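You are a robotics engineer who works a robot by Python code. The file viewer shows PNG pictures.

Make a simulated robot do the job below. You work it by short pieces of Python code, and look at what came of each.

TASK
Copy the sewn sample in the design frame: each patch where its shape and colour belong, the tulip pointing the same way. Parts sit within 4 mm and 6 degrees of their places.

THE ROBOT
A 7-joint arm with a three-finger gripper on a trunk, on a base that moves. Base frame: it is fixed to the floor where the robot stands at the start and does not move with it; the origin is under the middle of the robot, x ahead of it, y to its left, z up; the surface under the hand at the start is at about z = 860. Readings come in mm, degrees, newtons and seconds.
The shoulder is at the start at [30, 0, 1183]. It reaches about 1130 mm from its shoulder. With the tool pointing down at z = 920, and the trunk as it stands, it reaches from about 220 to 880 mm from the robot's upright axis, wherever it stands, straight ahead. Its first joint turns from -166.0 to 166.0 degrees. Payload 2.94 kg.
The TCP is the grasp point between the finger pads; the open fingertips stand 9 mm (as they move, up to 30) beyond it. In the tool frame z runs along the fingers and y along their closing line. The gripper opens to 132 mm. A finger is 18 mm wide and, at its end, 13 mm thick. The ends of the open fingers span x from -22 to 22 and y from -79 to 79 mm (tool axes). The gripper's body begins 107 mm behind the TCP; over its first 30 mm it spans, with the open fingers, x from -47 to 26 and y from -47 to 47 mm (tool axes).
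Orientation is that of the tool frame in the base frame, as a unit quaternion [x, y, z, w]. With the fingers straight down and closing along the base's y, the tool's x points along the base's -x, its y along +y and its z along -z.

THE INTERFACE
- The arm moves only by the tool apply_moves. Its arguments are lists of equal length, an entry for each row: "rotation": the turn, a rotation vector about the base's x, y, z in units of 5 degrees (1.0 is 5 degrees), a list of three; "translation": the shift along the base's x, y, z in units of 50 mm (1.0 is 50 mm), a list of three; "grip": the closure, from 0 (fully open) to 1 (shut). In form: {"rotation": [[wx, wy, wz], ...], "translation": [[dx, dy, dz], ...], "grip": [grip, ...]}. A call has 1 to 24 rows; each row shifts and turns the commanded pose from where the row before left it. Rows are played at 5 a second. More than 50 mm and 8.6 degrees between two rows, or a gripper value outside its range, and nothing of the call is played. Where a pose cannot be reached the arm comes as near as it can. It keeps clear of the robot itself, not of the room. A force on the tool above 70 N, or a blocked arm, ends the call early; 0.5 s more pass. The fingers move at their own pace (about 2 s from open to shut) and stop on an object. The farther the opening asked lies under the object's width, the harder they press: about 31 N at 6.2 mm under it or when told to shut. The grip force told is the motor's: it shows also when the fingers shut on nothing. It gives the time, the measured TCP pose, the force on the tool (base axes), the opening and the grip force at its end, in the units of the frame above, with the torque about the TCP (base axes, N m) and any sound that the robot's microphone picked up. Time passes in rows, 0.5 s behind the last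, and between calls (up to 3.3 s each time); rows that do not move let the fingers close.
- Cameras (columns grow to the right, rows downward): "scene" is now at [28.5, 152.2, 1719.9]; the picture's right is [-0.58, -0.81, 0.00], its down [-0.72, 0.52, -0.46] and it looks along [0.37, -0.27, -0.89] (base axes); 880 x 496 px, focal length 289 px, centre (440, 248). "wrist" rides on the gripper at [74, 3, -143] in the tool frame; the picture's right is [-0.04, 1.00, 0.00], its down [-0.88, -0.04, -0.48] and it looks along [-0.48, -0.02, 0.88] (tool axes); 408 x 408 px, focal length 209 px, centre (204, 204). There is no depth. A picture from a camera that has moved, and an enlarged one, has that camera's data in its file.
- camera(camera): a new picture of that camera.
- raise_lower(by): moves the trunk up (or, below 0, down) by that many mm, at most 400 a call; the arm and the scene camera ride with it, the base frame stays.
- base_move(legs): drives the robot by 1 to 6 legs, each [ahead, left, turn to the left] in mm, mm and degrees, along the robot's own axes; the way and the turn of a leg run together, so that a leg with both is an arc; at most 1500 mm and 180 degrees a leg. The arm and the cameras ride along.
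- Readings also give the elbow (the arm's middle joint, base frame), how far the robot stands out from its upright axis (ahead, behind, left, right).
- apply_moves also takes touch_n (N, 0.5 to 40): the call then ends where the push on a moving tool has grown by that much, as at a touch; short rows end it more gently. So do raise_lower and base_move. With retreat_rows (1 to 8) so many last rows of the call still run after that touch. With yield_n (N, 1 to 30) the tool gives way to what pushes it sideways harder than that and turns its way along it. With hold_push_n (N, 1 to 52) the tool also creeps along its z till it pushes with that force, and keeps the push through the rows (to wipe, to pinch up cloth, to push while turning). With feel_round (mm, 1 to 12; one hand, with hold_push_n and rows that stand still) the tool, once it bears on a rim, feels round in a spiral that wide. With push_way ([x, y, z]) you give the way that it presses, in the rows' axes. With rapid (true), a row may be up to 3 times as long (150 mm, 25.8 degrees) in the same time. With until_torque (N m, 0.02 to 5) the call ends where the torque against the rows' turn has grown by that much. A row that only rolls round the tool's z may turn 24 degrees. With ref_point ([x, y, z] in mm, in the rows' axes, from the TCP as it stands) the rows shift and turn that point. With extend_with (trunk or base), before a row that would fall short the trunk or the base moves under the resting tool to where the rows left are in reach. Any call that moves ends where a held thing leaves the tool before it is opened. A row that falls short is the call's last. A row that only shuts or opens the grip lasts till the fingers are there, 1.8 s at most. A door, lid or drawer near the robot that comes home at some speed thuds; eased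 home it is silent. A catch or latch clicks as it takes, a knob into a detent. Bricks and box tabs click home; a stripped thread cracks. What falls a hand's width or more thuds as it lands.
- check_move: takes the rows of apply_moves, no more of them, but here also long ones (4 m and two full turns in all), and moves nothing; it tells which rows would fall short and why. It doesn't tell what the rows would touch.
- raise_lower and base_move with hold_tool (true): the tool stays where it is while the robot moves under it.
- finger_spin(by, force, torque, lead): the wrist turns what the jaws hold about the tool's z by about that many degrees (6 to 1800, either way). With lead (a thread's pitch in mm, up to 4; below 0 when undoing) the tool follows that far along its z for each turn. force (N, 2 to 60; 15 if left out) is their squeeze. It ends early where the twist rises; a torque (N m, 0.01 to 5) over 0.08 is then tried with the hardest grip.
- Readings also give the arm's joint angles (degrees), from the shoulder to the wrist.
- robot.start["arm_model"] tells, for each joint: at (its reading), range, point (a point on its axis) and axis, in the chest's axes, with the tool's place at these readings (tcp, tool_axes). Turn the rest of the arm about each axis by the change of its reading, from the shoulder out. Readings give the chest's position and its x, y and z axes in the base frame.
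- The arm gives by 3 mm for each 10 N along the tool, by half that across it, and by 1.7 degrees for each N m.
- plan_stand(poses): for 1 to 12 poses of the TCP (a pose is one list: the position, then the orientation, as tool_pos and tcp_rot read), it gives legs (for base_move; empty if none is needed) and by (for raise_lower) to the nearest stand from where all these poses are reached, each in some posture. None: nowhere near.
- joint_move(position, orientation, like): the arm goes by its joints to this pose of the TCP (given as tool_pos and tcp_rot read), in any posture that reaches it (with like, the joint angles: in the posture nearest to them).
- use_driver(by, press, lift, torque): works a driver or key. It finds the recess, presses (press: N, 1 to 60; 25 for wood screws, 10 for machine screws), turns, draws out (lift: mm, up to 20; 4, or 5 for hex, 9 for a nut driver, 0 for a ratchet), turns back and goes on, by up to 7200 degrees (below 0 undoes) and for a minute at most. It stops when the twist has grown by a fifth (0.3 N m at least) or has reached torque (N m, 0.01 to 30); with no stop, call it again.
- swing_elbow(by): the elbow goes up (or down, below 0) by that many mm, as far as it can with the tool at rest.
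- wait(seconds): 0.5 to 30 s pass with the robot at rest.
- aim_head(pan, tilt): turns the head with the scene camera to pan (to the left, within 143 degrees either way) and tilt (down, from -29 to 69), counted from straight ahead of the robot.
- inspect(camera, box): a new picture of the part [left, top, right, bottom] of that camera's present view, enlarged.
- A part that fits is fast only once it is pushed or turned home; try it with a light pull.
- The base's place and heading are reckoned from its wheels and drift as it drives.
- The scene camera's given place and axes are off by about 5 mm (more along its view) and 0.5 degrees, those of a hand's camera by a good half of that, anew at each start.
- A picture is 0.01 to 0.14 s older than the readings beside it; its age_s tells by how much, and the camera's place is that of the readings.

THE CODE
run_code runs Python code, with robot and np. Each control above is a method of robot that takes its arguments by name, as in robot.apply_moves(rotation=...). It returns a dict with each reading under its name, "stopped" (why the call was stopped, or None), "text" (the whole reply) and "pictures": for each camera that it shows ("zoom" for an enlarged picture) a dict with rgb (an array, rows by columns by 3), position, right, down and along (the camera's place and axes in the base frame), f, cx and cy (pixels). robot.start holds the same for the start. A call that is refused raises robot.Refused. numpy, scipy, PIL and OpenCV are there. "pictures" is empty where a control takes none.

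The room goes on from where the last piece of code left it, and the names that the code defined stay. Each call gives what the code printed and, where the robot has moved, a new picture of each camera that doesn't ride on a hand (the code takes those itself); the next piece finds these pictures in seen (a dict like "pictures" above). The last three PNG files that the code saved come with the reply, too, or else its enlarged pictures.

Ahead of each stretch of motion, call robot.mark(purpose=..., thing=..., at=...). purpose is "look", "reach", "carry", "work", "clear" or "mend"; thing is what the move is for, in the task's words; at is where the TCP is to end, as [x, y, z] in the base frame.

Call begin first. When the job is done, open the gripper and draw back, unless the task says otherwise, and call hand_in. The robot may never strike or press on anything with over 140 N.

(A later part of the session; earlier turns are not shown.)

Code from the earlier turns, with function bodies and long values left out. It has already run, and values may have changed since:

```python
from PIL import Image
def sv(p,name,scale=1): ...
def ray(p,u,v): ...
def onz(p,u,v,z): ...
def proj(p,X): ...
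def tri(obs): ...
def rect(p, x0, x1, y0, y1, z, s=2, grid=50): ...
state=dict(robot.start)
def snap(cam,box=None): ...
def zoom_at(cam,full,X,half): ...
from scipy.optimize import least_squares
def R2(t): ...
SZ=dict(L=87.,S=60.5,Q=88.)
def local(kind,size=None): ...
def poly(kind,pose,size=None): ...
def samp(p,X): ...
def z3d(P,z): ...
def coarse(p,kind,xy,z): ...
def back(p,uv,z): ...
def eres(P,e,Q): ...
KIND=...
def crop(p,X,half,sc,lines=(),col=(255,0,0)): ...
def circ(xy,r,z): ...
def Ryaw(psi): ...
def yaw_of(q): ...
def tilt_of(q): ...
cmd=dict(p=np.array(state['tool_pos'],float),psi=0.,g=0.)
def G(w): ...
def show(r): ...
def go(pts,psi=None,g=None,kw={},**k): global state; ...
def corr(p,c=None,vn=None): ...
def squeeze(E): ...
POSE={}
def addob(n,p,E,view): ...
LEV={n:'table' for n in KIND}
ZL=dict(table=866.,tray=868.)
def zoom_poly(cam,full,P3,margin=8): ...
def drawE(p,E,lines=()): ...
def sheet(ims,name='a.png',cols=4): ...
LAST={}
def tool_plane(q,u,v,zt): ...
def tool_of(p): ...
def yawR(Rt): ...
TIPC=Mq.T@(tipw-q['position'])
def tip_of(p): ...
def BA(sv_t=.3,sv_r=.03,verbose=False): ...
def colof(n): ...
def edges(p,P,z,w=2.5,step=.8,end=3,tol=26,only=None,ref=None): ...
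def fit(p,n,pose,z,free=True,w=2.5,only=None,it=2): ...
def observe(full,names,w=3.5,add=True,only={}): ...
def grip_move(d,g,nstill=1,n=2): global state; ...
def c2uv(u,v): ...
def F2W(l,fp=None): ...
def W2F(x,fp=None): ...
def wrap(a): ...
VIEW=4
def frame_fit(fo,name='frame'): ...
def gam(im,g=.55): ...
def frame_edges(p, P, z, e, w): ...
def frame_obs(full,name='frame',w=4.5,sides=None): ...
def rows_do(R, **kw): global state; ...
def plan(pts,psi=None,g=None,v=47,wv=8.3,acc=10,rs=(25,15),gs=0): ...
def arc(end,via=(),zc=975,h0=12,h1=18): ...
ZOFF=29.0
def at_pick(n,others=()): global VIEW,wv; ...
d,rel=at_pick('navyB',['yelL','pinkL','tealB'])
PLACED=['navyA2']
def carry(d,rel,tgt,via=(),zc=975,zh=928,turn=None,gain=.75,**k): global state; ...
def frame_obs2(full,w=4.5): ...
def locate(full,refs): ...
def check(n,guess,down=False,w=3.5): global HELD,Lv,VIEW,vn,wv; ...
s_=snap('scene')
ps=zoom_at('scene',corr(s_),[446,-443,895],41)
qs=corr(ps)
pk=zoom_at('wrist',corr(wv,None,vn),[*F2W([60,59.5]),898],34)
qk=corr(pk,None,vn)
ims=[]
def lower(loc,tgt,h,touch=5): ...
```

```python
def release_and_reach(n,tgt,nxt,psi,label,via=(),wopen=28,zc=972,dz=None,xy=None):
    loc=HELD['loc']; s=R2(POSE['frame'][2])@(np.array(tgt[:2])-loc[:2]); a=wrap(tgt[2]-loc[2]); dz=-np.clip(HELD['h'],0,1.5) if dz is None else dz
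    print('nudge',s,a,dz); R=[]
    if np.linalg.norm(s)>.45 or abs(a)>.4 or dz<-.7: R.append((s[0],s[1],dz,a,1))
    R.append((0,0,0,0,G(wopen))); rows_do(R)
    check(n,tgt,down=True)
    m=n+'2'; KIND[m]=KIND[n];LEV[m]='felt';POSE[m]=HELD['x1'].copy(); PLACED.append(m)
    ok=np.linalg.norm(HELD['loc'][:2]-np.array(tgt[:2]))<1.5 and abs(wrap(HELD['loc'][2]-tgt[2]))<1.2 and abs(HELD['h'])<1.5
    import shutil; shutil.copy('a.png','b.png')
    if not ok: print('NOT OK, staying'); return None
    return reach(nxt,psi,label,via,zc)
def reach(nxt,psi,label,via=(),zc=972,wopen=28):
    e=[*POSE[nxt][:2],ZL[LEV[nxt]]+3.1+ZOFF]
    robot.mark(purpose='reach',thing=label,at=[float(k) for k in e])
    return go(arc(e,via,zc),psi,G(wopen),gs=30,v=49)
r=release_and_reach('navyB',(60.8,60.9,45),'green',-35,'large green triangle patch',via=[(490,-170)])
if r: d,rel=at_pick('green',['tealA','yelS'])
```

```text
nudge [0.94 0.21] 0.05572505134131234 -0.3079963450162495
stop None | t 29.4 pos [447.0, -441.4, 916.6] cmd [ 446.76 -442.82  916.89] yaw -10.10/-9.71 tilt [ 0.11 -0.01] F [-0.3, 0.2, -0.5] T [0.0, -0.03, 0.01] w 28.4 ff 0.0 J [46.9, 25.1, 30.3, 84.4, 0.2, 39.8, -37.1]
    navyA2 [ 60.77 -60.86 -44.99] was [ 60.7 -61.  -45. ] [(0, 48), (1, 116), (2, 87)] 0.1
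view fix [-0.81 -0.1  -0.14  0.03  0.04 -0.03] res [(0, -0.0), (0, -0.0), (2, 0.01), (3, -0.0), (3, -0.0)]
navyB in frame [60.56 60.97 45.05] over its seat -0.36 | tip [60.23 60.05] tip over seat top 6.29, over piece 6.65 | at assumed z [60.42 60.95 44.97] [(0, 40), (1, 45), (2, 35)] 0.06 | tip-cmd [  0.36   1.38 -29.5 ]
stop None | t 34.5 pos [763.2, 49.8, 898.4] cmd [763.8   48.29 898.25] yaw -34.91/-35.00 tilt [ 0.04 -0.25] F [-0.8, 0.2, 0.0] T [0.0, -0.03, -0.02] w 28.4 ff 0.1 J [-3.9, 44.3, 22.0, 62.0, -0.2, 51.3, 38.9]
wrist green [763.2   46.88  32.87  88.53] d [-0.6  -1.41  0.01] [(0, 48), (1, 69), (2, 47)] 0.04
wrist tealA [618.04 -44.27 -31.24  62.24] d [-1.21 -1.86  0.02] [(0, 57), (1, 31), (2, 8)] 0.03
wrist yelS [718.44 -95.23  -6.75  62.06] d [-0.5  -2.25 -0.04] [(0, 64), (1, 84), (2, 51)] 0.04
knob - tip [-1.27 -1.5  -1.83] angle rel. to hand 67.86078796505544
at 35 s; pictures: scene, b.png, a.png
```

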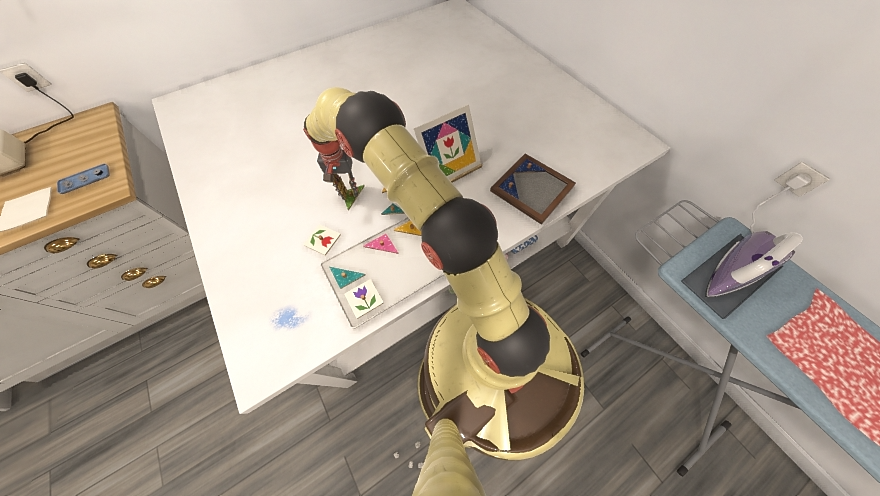

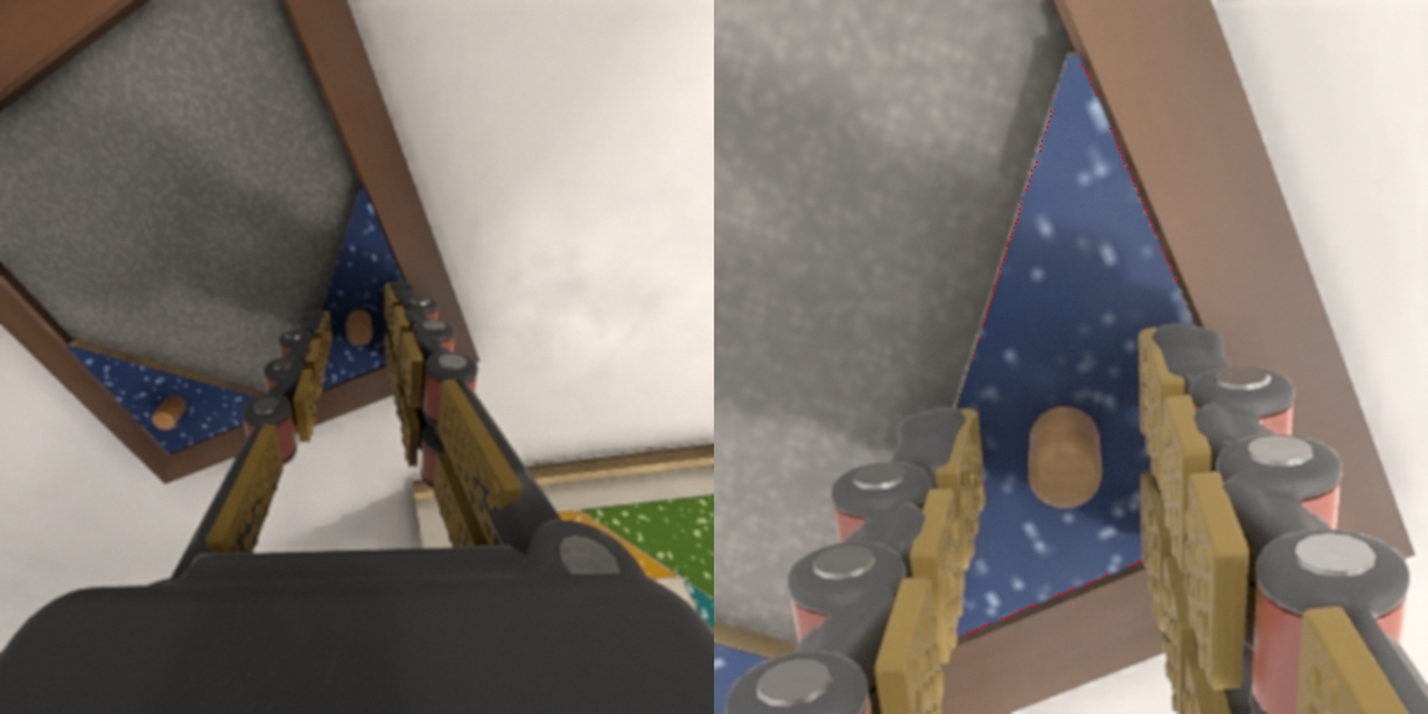

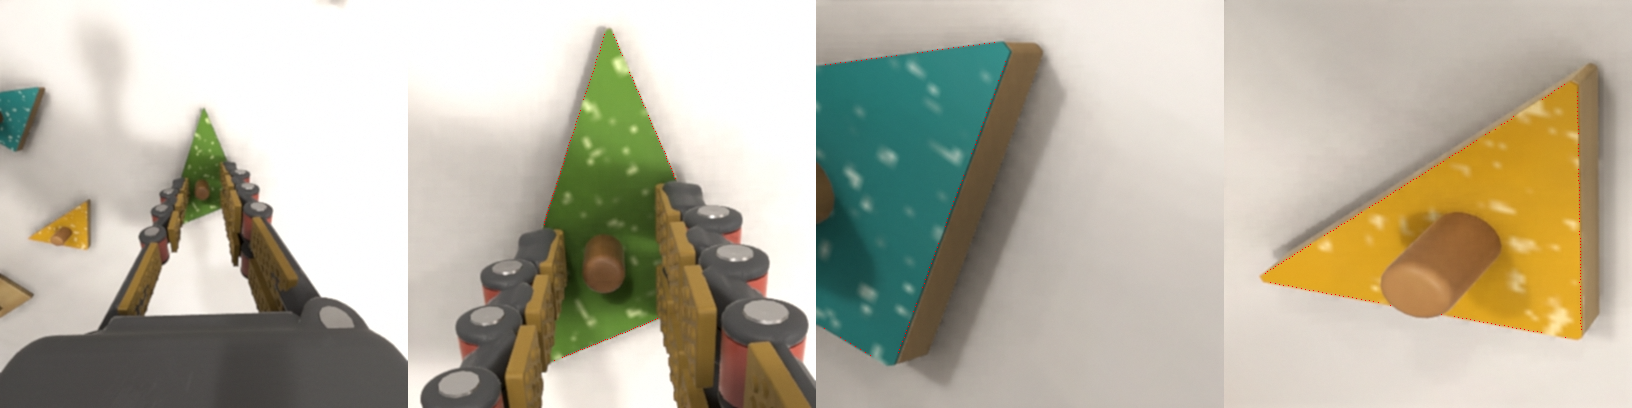

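```python
def carry(d,rel,tgt,via=(),zc=975,zh=927,turn=None,gain=.8,**k):
    a=np.radians(cmd['psi']+90); dd=np.r_[gain*d[:2]-.7*np.array([np.cos(a),np.sin(a)]),np.clip((d[2]+2.8)*.8,-2,1)]
    psi=POSE['frame'][2]+tgt[2]-rel; dpsi=wrap(psi-cmd['psi'])
    if turn is not None and np.sign(dpsi)!=turn: dpsi+=360*turn
    if np.linalg.norm(dd)<.9: dd*=0
    keep=dict(cmd); cmd['p']=cmd['p']+dd; cmd['g']=1.
    rows,P,Y=plan(arc([*F2W(tgt[:2]),zh],via,zc,h0=20,h1=8),cmd['psi']+dpsi,rs=(35,20),**k); cmd.update(keep)
    R0_=([(*dd,0,cmd['g'])] if dd.any() else [])+[(0,0,0,0,1)]; R=[(*dp,dy,1) for dp,dy in zip(np.diff(P,axis=0),np.diff(Y))]; print('rows',len(R),'turn',dpsi)
    if len(R)+len(R0_)>23: rows_do(R0_); return rows_do(R)
    return rows_do(R0_+[(0,0,0,0,1)]+R)
robot.mark(purpose='carry',thing='large green triangle patch to the bottom left corner of the design frame',at=[*F2W([-60.7,60.7]),913])
r=carry(d,rel,(-59.3,59.3,135),via=[(480,-150)])
check('green',(-59.3,59.3,135))
```

```text
rows 22 turn 115.26921203494453
stop None | t 35.8 pos [763.4, 47.2, 898.3] cmd [762.38  46.51 899.03] yaw -34.91/-35.00 tilt [ 0.01 -0.36] F [0.1, 1.1, -0.3] T [0.02, 0.0, 0.03] w 10.3 ff 30.7 J [-3.7, 44.1, 22.0, 62.1, -0.2, 51.4, 38.8]
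stop None | t 41.4 pos [330.6, -466.9, 925.8] cmd [ 330.88 -469.32  927.  ] yaw 80.18/80.27 tilt [-0.12  0.5 ] F [-0.5, 1.1, -0.1] T [-0.03, 0.01, 0.0] w 10.3 ff 30.7 J [57.4, 18.0, 33.8, 91.0, 0.3, 37.4, -137.9]
    navyA2 [ 60.65 -60.85 -45.13] was [ 60.7 -61.  -45. ] [(0, 41), (1, 128), (2, 33)] 0.09
    navyB2 [60.34 60.82 44.92] was [60.42 60.95 44.97] [(0, 80), (1, 137), (2, 88)] 0.1
view fix [ 1.62  0.07 -0.67 -0.07  0.06 -0.07] res [(0, -0.0), (0, 0.0), (1, 0.02), (1, -0.01), (3, 0.01)]
green in frame [-58.88  61.97 134.31] over its seat 12.56 | tip [-57.75  61.6 ] tip over seat top 15.01, over piece 2.45 | at assumed z [-58.89  62.18 134.45] [(0, 66), (1, 62), (2, 17)] 0.05 | tip-cmd [  0.99   2.6  -30.89]
at 41 s; pictures: scene, a.png
```

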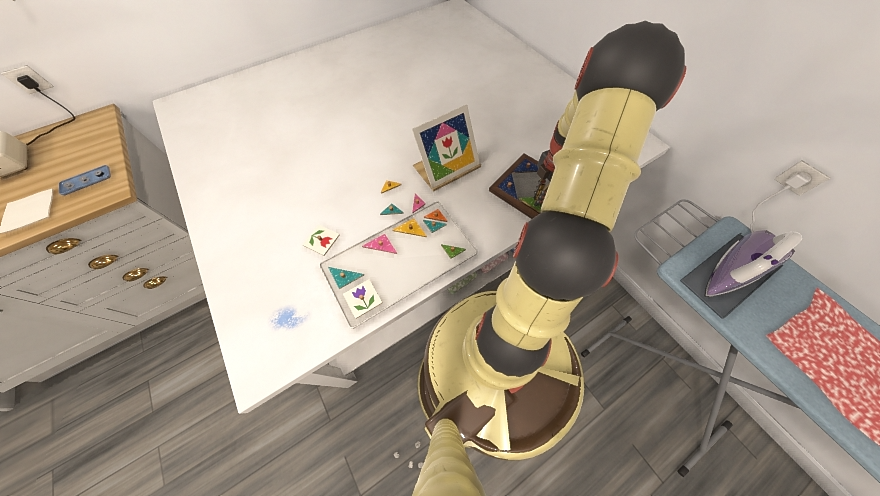

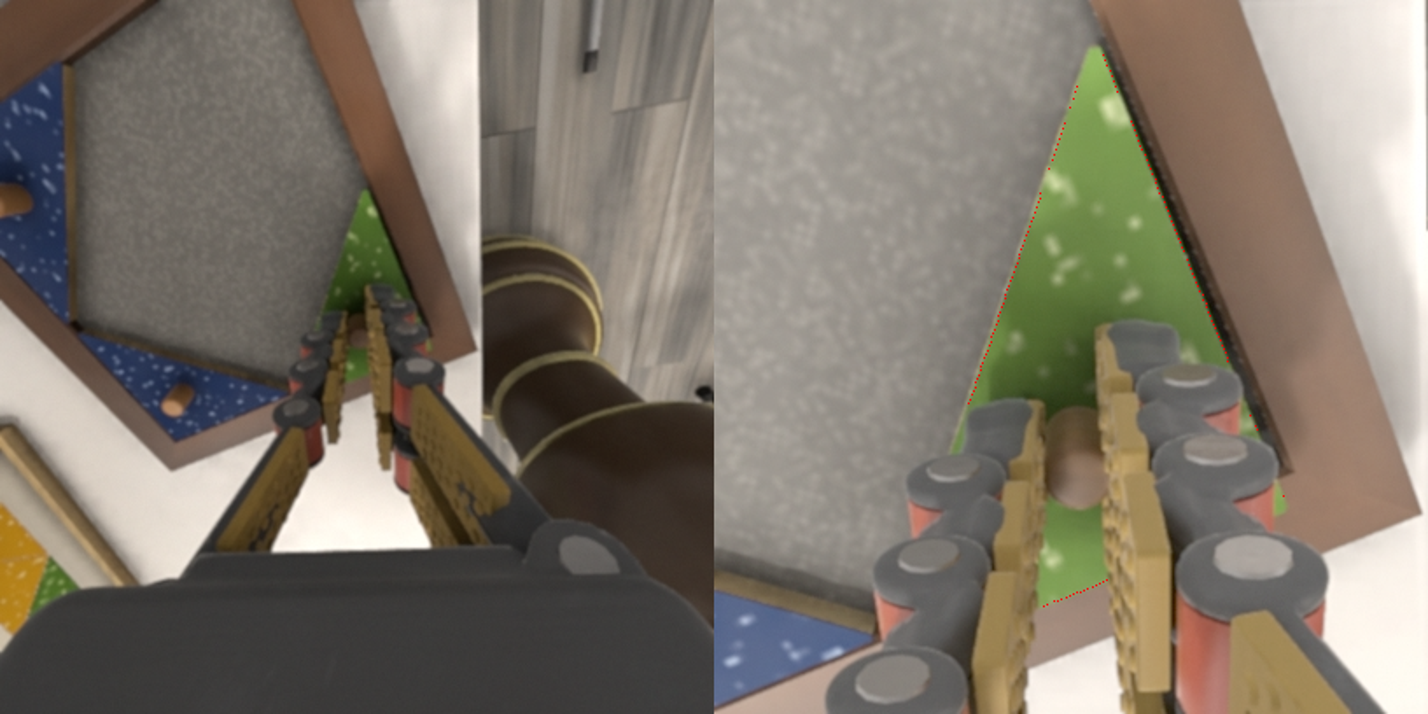

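```python
r=lower(HELD['loc'],(-60.2,60.0,135),12.3)
check('green',(-60.2,60.2,135),down=True)
```

```text
shift [-0.81 -2.32] 0.6872672069008559 -12.3
stop None | t 42.5 pos [330.0, -470.9, 915.5] cmd [ 330.07 -471.64  914.7 ] yaw 80.75/80.96 tilt [-0.21  0.42] F [-0.3, 0.3, 0.2] T [0.02, -0.03, 0.01] w 10.3 ff 30.7 J [57.6, 19.2, 34.2, 90.3, 0.3, 36.6, -138.5]
    navyA2 [ 60.64 -60.84 -45.13] was [ 60.7 -61.  -45. ] [(0, 34), (1, 126), (2, 23)] 0.09
    navyB2 [60.32 60.81 44.95] was [60.42 60.95 44.97] [(0, 72), (1, 134), (2, 89)] 0.11
view fix [ 0.63 -0.05 -0.55 -0.05  0.08 -0.03] res [(0, 0.0), (0, 0.01), (1, 0.02), (1, -0.01), (3, 0.01)]
green in frame [-59.93  59.08 134.96] over its seat 1.88 | tip [-58.73  58.91] tip over seat top 3.63, over piece 1.75 | at assumed z [-59.94  59.67 135.25] [(0, 68), (1, 62), (2, 17)] 0.08 | tip-cmd [  1.45   2.07 -29.97]
at 43 s; pictures: scene, a.png
```

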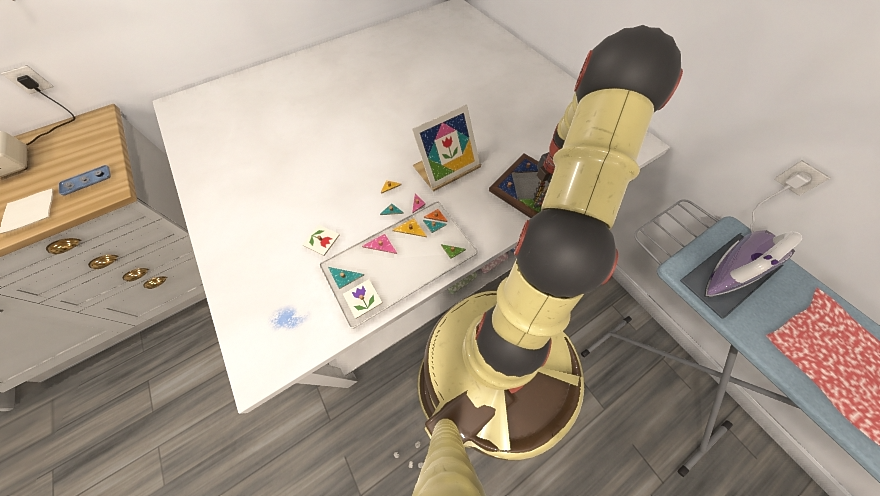

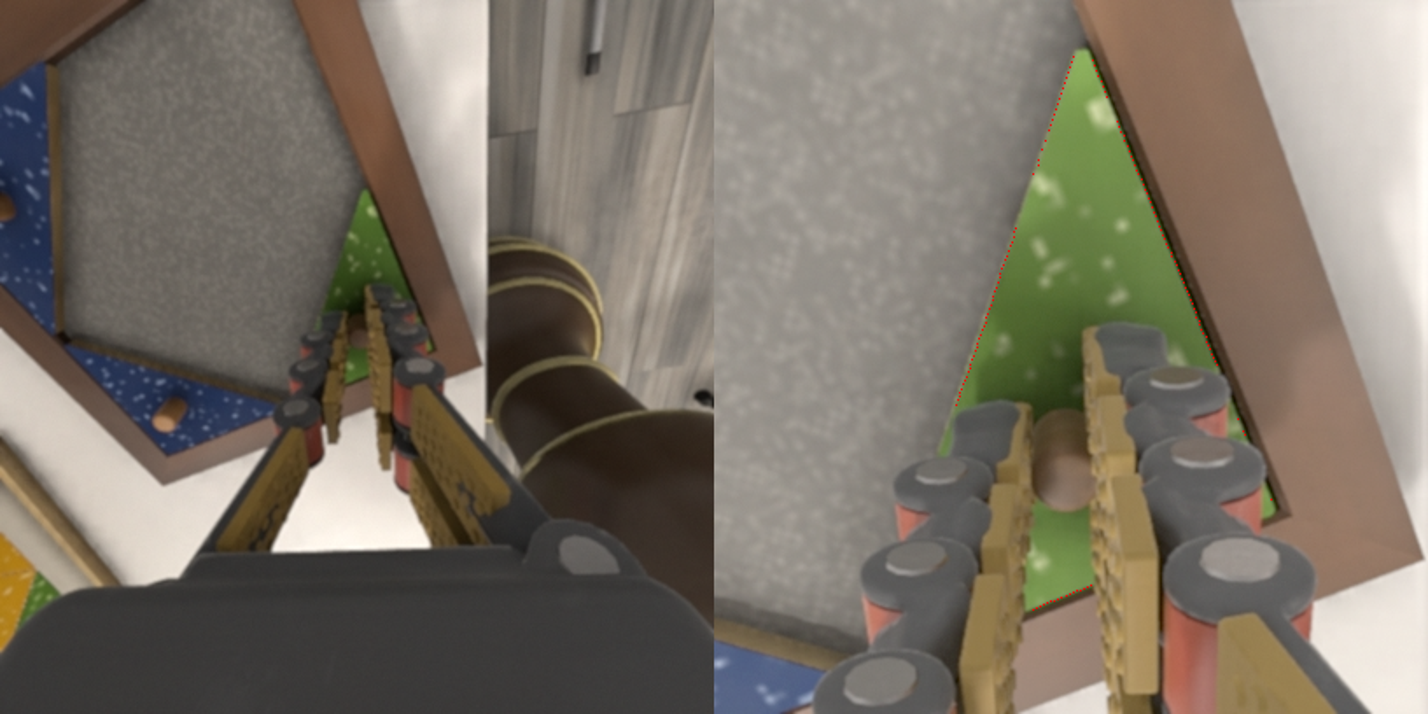

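```python
HELD['loc']=np.array([-59.93,59.25,135.05]); HELD['h']=1.3
r=release_and_reach('green',(-60.9,60.9,135),'yelL',25,'large yellow triangle patch in the tray')
if r: d,rel=at_pick('yelL',['pinkL','tealB','tealA'])
```

```text
nudge [-1.32  1.39] -0.05000000000001137 -1.3
stop None | t 43.6 pos [329.0, -468.7, 913.4] cmd [ 328.75 -470.25  913.4 ] yaw 80.76/80.91 tilt [0.19 0.31] F [0.1, 0.0, -1.0] T [0.03, 0.01, -0.03] w 28.4 ff 0.1 J [57.7, 18.8, 34.5, 90.8, 0.5, 35.8, -138.9]
    navyA2 [ 60.68 -60.8  -45.13] was [ 60.7 -61.  -45. ] [(0, 31), (1, 127), (2, 18)] 0.09
    navyB2 [60.35 60.79 44.96] was [60.42 60.95 44.97] [(0, 53), (1, 117), (2, 87)] 0.11
view fix [ 0.91 -0.02 -0.33 -0.01  0.09  0.  ] res [(0, 0.0), (0, 0.0), (1, 0.0), (1, 0.0), (3, 0.0)]
green in frame [-60.12  60.2  134.81] over its seat 1.14 | tip [-59.46  60.78] tip over seat top 2.32, over piece 1.18 | at assumed z [-60.29  60.67 135.22] [(0, 47), (1, 38), (2, 47)] 0.04 | tip-cmd [  1.64   2.33 -29.98]
stop None | t 47.9 pos [511.9, -53.6, 903.9] cmd [512.62 -56.3  902.5 ] yaw 25.18/25.00 tilt [0.17 0.27] F [0.0, 0.0, 0.6] T [0.04, 0.0, 0.01] w 28.4 ff 0.1 J [6.5, 11.2, 38.9, 100.7, 0.5, 29.0, -32.2]
wrist yelL [511.66 -57.36 -47.61  87.14] d [-0.96 -1.06 -0.  ] [(0, 39), (1, 52), (2, 80)] 0.06
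wrist pinkL [517.01  56.71 -47.67  87.4 ] d [-1.18 -2.   -0.03] [(0, 56), (1, 124), (2, 77)] 0.04
wrist tealB [ 475.88 -127.1   132.4    61.17] d [-0.67 -0.41  0.04] [(0, 57), (1, 86), (2, 56)] 0.05
wrist tealA [617.29 -43.73 -31.23  61.73] d [-1.96 -1.32  0.03] [(0, 40), (1, 55)] 0.04
knob - tip [ 0.4  -3.26 -3.41] angle rel. to hand -72.77399476811127
at 48 s; pictures: scene, b.png, a.png
```

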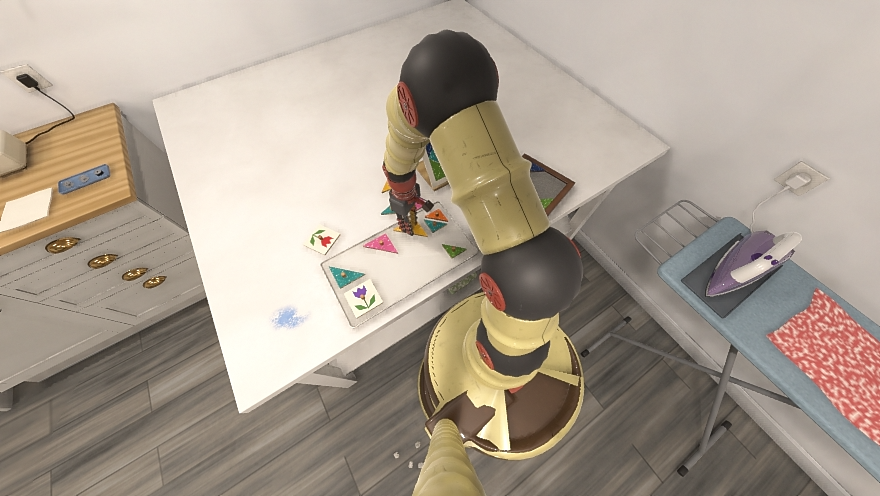

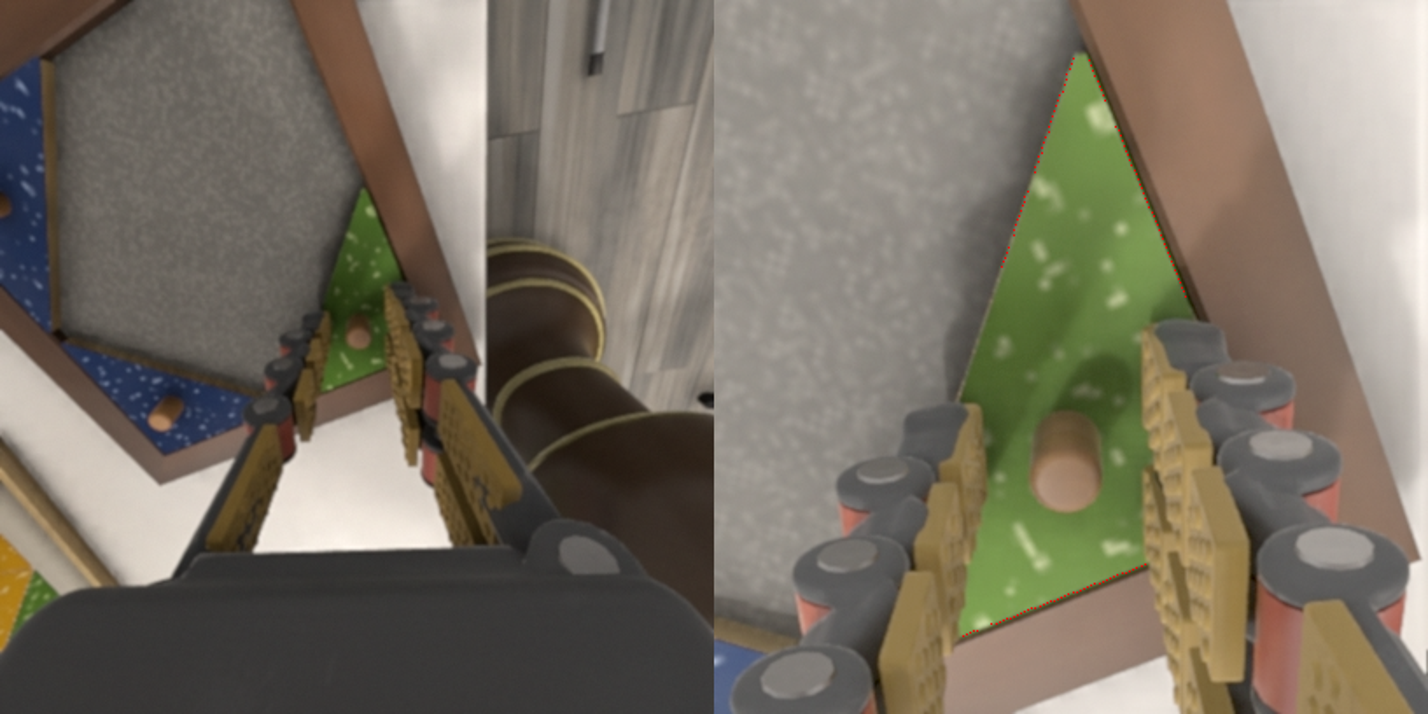

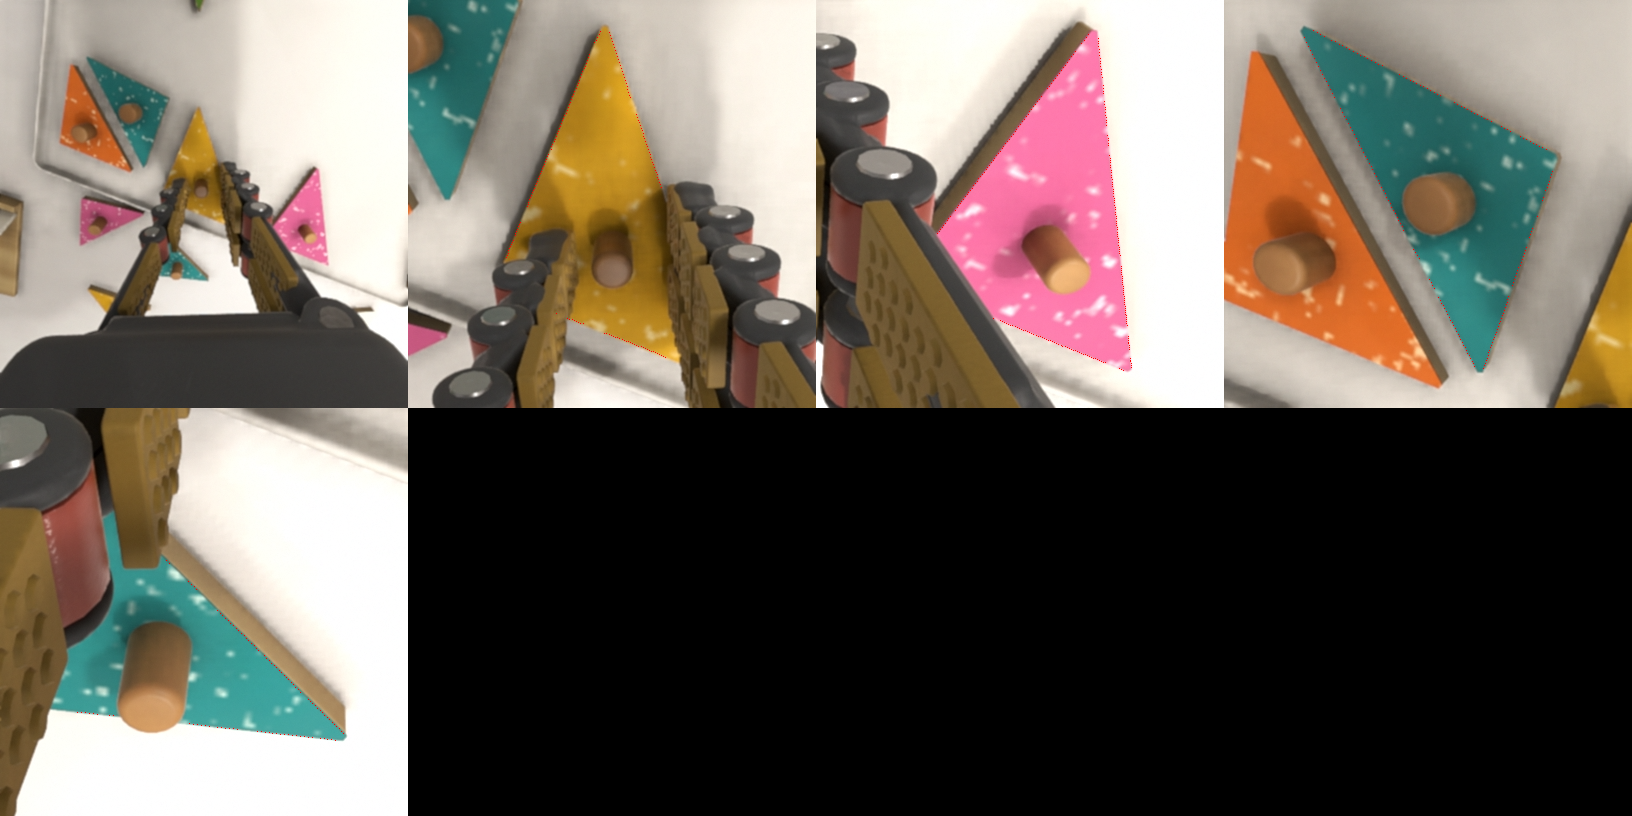

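```python
BIAS=np.array([.9,2.0])
def arc(end,via=(),zc=975,h0=12,h1=18):
    p=cmd['p']; end=np.array(end,float)-np.r_[BIAS,0]
    return [(p[0],p[1],p[2]+h0),(p[0],p[1],zc)]+[(x,y,zc+5) for x,y in via]+[(end[0],end[1],zc),(end[0],end[1],end[2]+h1),tuple(end)]
robot.mark(purpose='carry',thing='large yellow triangle patch to the bottom right corner of the design frame',at=[*F2W([-60.7,-60.7]),913])
r=carry(d,rel,(-59.6,-59.6,-135),zc=970)
check('yelL',(-59.6,-59.6,-135))
```

```text
rows 19 turn -74.09600523188874
stop None | t 54.2 pos [357.5, -585.3, 926.3] cmd [ 356.7  -587.18  927.  ] yaw -49.13/-49.10 tilt [ 0.16 -0.2 ] F [0.2, 0.6, 0.0] T [-0.02, -0.01, 0.02] w 10.1 ff 30.5 J [60.9, 32.2, 27.3, 73.4, 0.1, 46.6, -11.9]
    navyA2 [ 60.86 -60.87 -45.  ] was [ 60.7 -61.  -45. ] [(0, 78), (1, 119), (2, 61)] 0.1
    navyB2 [60.37 60.77 44.97] was [60.42 60.95 44.97] [(0, 31), (1, 128), (2, 46)] 0.09
    green2 [-60.07  60.58 134.84] was [-60.29  60.67 135.22] [(0, 74), (1, 141), (2, 37)] 0.08
view fix [ 0.38  0.42 -0.8  -0.06  0.04 -0.11] res [(1, 0.01), (1, 0.02), (2, -0.0), (2, -0.02), (3, 0.0)]
yelL in frame [ -58.28  -58.93 -135.28] over its seat 15.34 | tip [-58.59 -59.8 ] tip over seat top 15.87, over piece 0.53 | at assumed z [ -58.2   -59.88 -135.64] [(0, 21), (1, 48), (2, 98)] 0.05 | tip-cmd [  1.92   2.03 -30.03]
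at 54 s; pictures: scene, a.png
```

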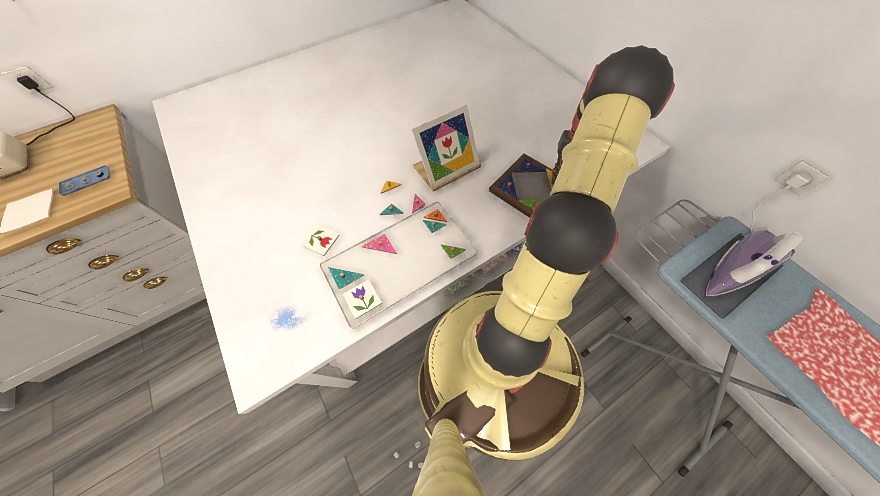

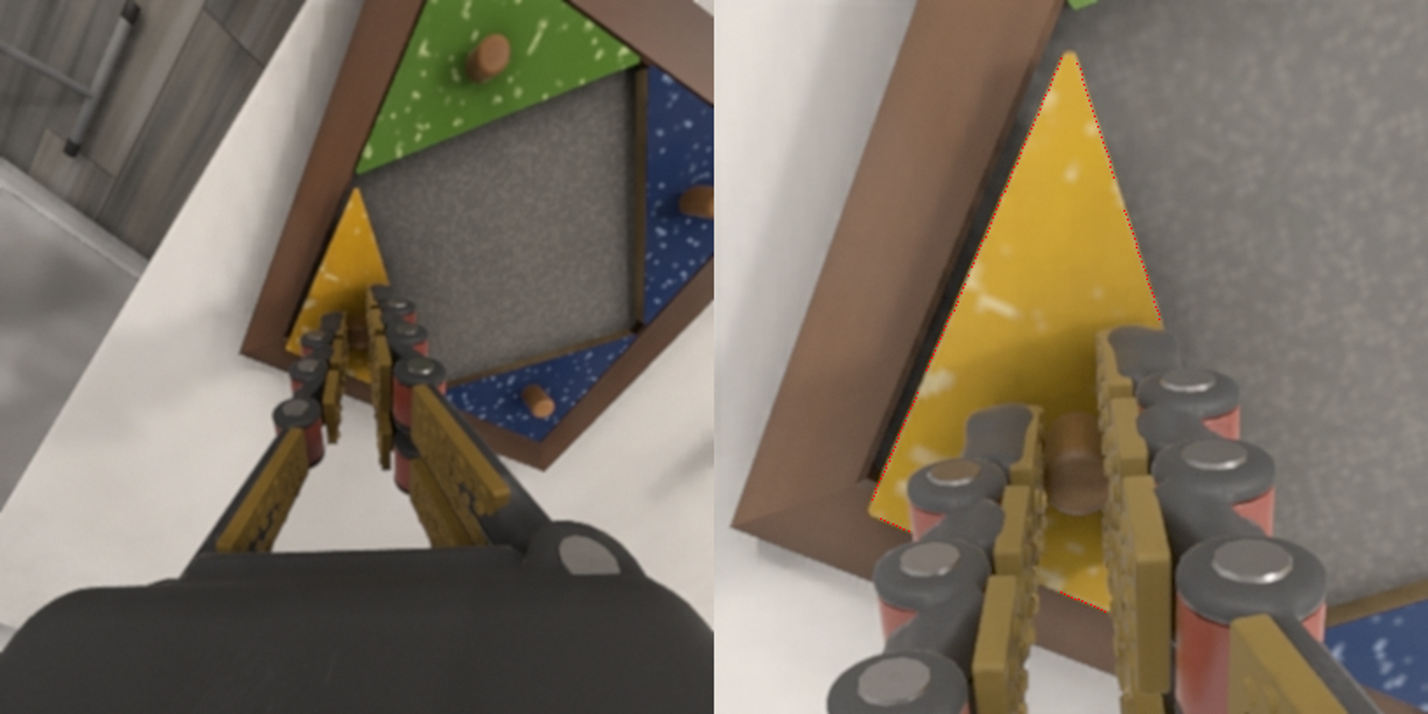

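```python
for m in PLACED: POSE[m]=(POSE[m]+LAST[m][:3])/2
POSE['green2']=LAST['green2'][:3].copy()
r=lower(np.array([-58.25,-59.2,-135.35]),(-60.3,-60.3,-135),14.5)
check('yelL',(-60.3,-60.3,-135),down=True)
```

```text
shift [-1.75 -1.54] 0.3499999999999943 -14.5
stop None | t 55.4 pos [355.4, -585.8, 913.1] cmd [ 354.95 -588.72  912.5 ] yaw -49.13/-48.75 tilt [ 0.16 -0.2 ] F [-0.1, -0.2, 0.7] T [0.0, 0.01, -0.08] w 10.1 ff 30.6 J [61.1, 33.2, 27.8, 73.1, 0.2, 45.5, -12.1]
    navyA2 [ 60.82 -60.87 -45.  ] was [ 60.78 -60.93 -45.  ] [(0, 81), (1, 121), (2, 57)] 0.13
    navyB2 [60.43 60.66 44.91] was [60.39 60.86 44.97] [(0, 8), (1, 120), (2, 31)] 0.08
    green2 [-60.07  60.55 134.83] was [-60.07  60.58 134.84] [(0, 68), (1, 141), (2, 26)] 0.07
view fix [ 0.95  0.06 -0.9  -0.05  0.07 -0.04] res [(1, 0.0), (1, -0.0), (2, -0.0), (2, -0.0), (3, -0.0)]
yelL in frame [ -60.54  -59.25 -135.25] over its seat 0.79 | tip [-60.88 -60.15] tip over seat top 1.27, over piece 0.47 | at assumed z [ -60.51  -59.54 -135.35] [(0, 21), (1, 48), (2, 98)] 0.04 | tip-cmd [  1.52   2.71 -30.13]
at 55 s; pictures: scene, a.png
```

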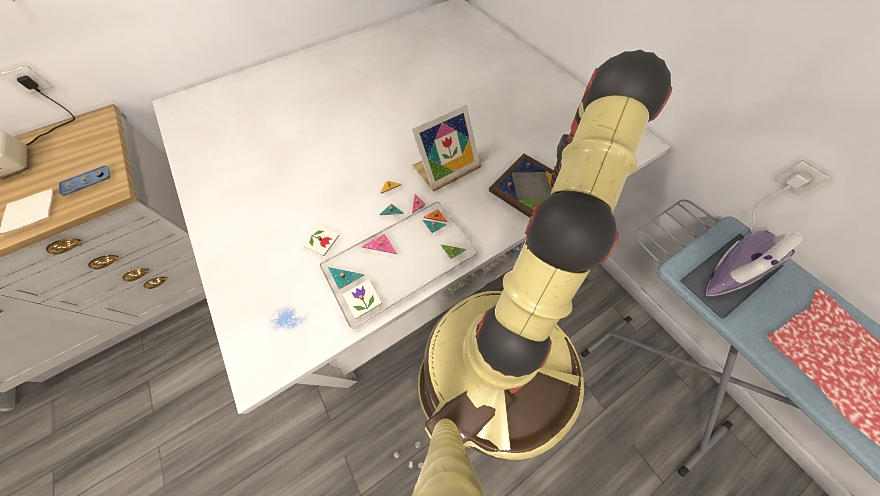

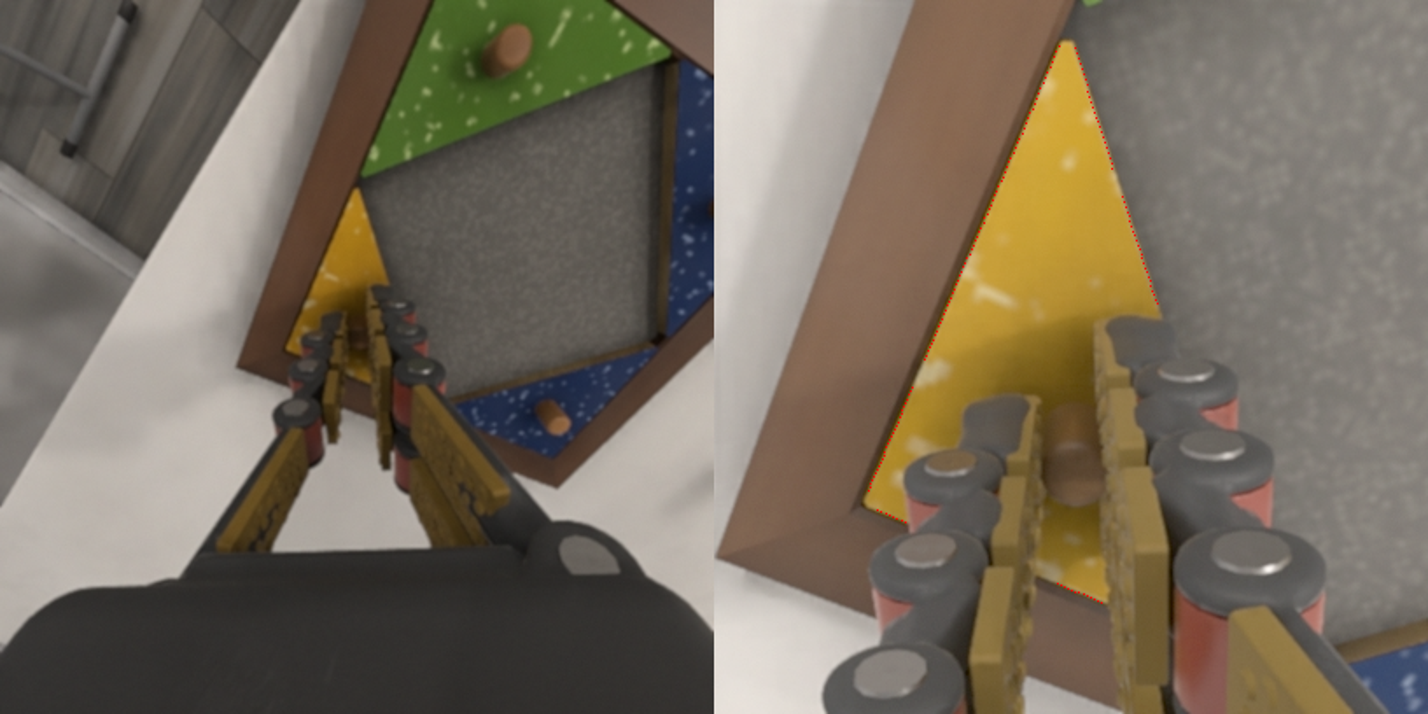

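```python
ZOFF=29.6
def reach(nxt,psi,label,via=(),zc=972,wopen=26):
    e=[*POSE[nxt][:2],ZL[LEV[nxt]]+3.1+ZOFF]
    robot.mark(purpose='reach',thing=label,at=[float(k) for k in e])
    return go(arc(e,via,zc),psi,G(wopen),gs=30,v=49)
r=release_and_reach('yelL',(-60.7,-60.9,-135),'pinkS',-49,'small pink triangle patch',via=[(470,-260)],wopen=26,dz=0)
if r: d,rel=at_pick('pinkS',['tealA','orange','yelS'])
```

```text
nudge [ 0.17 -1.51] 0.25106837180186403 0
stop None | t 56.4 pos [355.4, -587.9, 912.5] cmd [ 355.12 -590.22  912.5 ] yaw -48.67/-48.49 tilt [ 0.06 -0.15] F [0.0, 1.1, 0.3] T [-0.01, 0.02, -0.03] w 26.4 ff 0.0 J [61.1, 33.6, 27.6, 72.7, 0.1, 45.8, -12.6]
    navyA2 [ 60.83 -60.8  -45.01] was [ 60.78 -60.93 -45.  ] [(0, 78), (1, 106), (2, 35)] 0.11
    navyB2 [60.46 60.54 44.95] was [60.39 60.86 44.97] [(1, 117), (2, 29)] 0.06
    green2 [-60.09  60.52 134.84] was [-60.07  60.58 134.84] [(0, 66), (1, 140), (2, 25)] 0.07
view fix [ 0.27  1.21 -0.54  0.01  0.05 -0.06] res [(1, 0.0), (1, -0.01), (2, 0.0), (2, 0.01), (3, -0.0)]
yelL in frame [ -60.5   -60.76 -135.03] over its seat 0.72 | tip [-61.02 -62.06] tip over seat top 1.25, over piece 0.53 | at assumed z [ -60.57  -61.01 -135.25] [(0, 24), (1, 47), (2, 69)] 0.04 | tip-cmd [  1.65   2.32 -30.15]
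stop None | t 61.0 pos [591.2, -134.3, 898.0] cmd [ 589.77 -136.35  898.85] yaw -49.03/-49.00 tilt [ 0.16 -0.2 ] F [-0.1, -0.2, -0.1] T [-0.01, 0.01, 0.0] w 26.4 ff 0.1 J [13.5, 21.9, 34.7, 87.2, -0.2, 35.9, 35.8]
wrist pinkS [ 590.64 -134.91 -129.61   62.29] d [-0.02 -0.56 -0.08] [(0, 12), (1, 34), (2, 41)] 0.05
wrist tealA [619.48 -42.33 -31.25  62.3 ] d [0.23 0.08 0.01] [(0, 56), (1, 84), (2, 54)] 0.05
wrist orange [ 503.26 -157.18  -47.68   62.1 ] d [-0.49 -0.62 -0.05] [(0, 59), (1, 86), (2, 65)] 0.03
wrist yelS [720.18 -93.25  -6.82  62.1 ] d [ 1.23 -0.27 -0.1 ] [(0, 55), (1, 88), (2, 64)] 0.04
knob - tip [-1.43  0.18 -2.34] angle rel. to hand -80.4966011545899
at 61 s; pictures: scene, b.png, a.png
```

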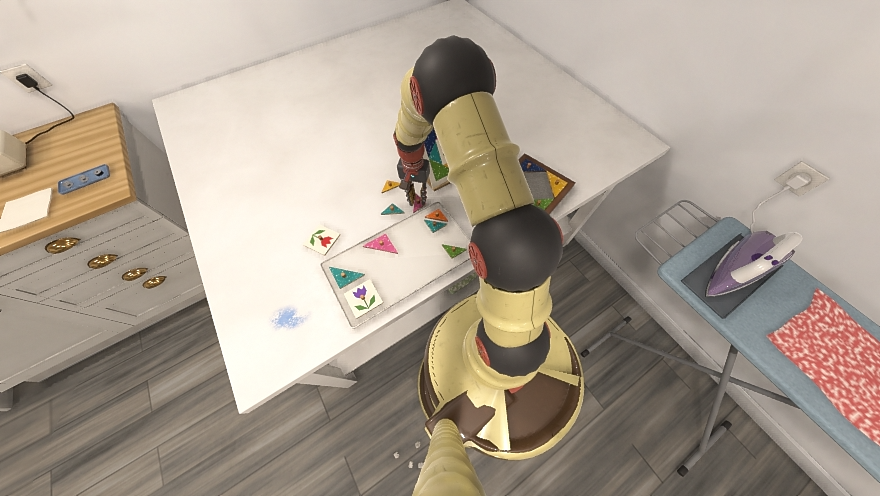

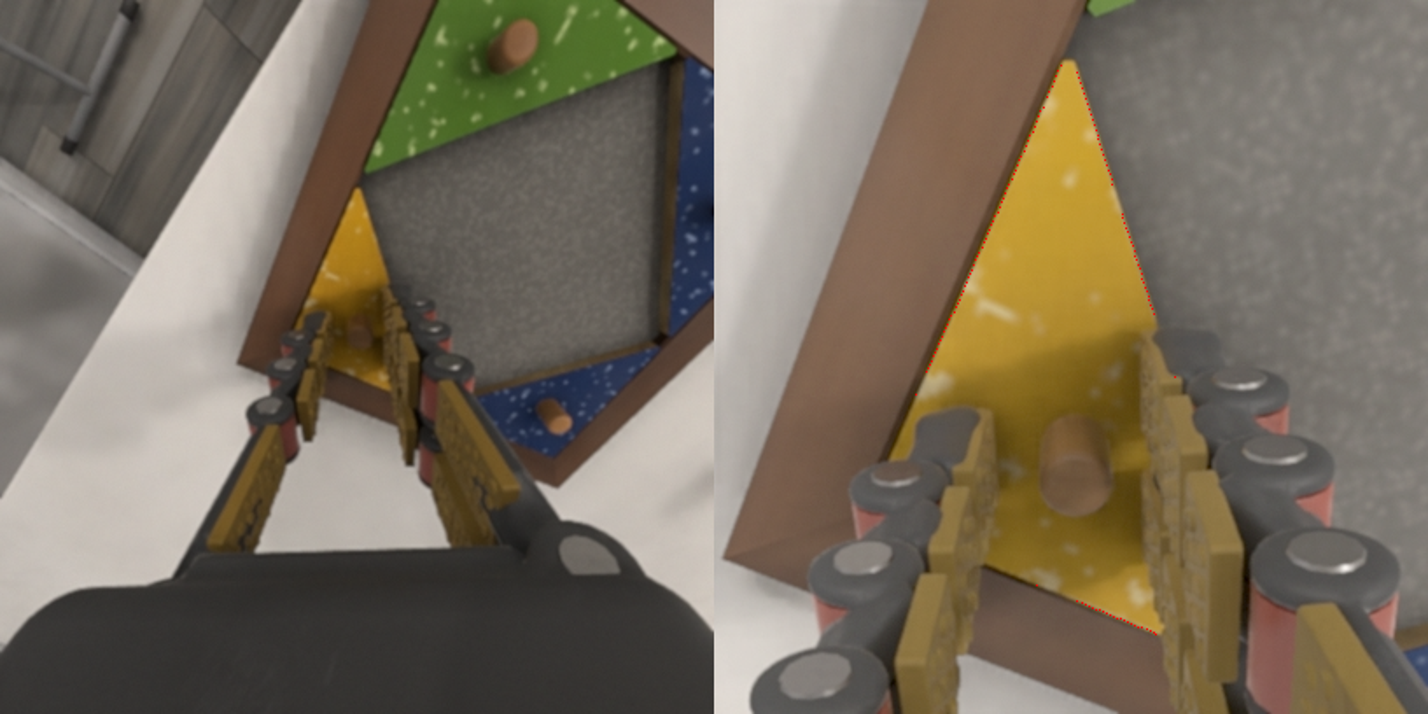

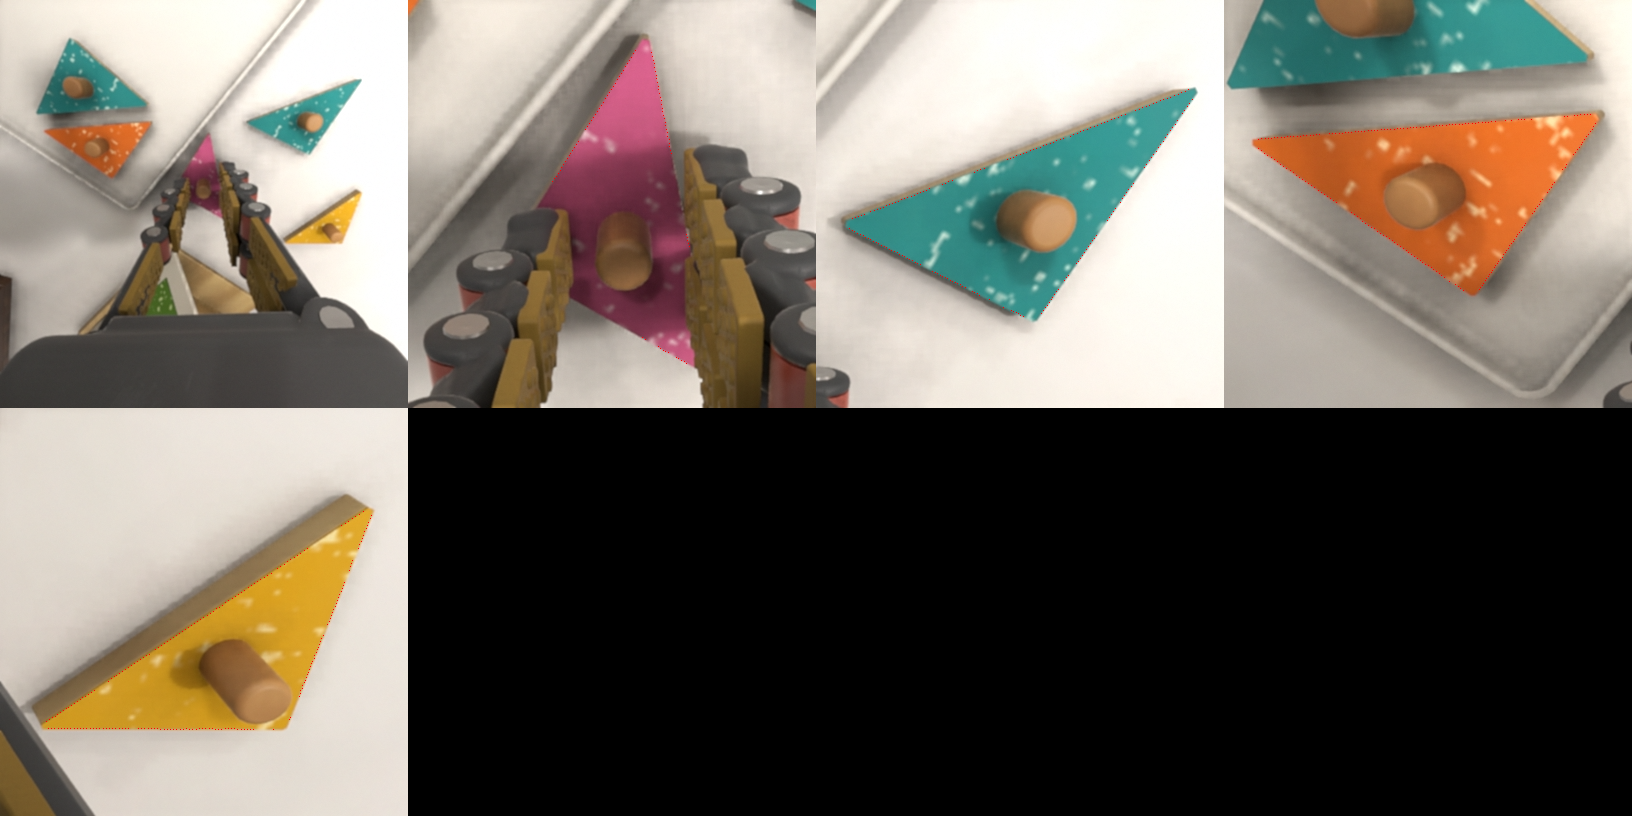

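```python
BIAS=np.array([1.4,2.0]); POSE['yelL2']=np.r_[F2W([-60.55,-60.95]),13.13-135.1]
robot.mark(purpose='carry',thing='small pink triangle patch to the top of the design frame',at=[*F2W([61,0]),914])
r=carry(d,rel,(60.3,0,0),via=[(480,-200)],turn=1)
check('pinkS',(60.3,0,0))
```

```text
rows 24 turn 142.62660115458988
stop None | t 62.3 pos [587.8, -135.4, 899.4] cmd [ 588.09 -136.67  899.22] yaw -49.03/-49.00 tilt [ 0.06 -0.15] F [1.0, -0.4, 0.2] T [0.0, -0.03, 0.02] w 10.4 ff 30.8 J [13.6, 21.6, 34.8, 87.5, -0.2, 35.8, 35.6]
stop None | t 68.1 pos [459.7, -500.9, 926.3] cmd [ 459.42 -501.9   927.  ] yaw 93.56/93.63 tilt [-0.24 -0.09] F [-0.1, 0.3, -0.4] T [0.02, -0.01, 0.07] w 10.4 ff 31.4 J [49.4, 30.6, 28.4, 74.6, 0.0, 46.1, -143.0]
    navyA2 [ 60.7  -60.82 -45.05] was [ 60.78 -60.93 -45.  ] [(0, 74), (1, 126), (2, 86)] 0.05
    navyB2 [60.39 61.15 44.76] was [60.39 60.86 44.97] [(0, 20)] 0.04
    green2 [-60.09  60.89 134.82] was [-60.07  60.58 134.84] [(0, 97), (1, 137), (2, 96)] 0.05
    yelL2 [ -60.51  -60.79 -135.04] was [ -60.55  -60.95 -135.1 ] [(0, 74), (1, 133), (2, 88)] 0.06
view fix [-0.23 -0.56 -0.83  0.04  0.09 -0.07] res [(0, -0.01), (0, -0.04), (1, 0.02), (1, -0.01), (2, 0.01), (2, 0.02), (3, -0.01), (3, 0.03)]
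pinkS in frame [58.85 -0.48 -0.54] over its seat 14.32 | tip [59.74 -0.13] tip over seat top 15.76, over piece 1.43 | at assumed z [59.16  0.02 -0.94] [(0, 8), (1, 27), (2, 41)] 0.05 | tip-cmd [  0.89   1.75 -30.14]
at 68 s; pictures: scene, a.png
```

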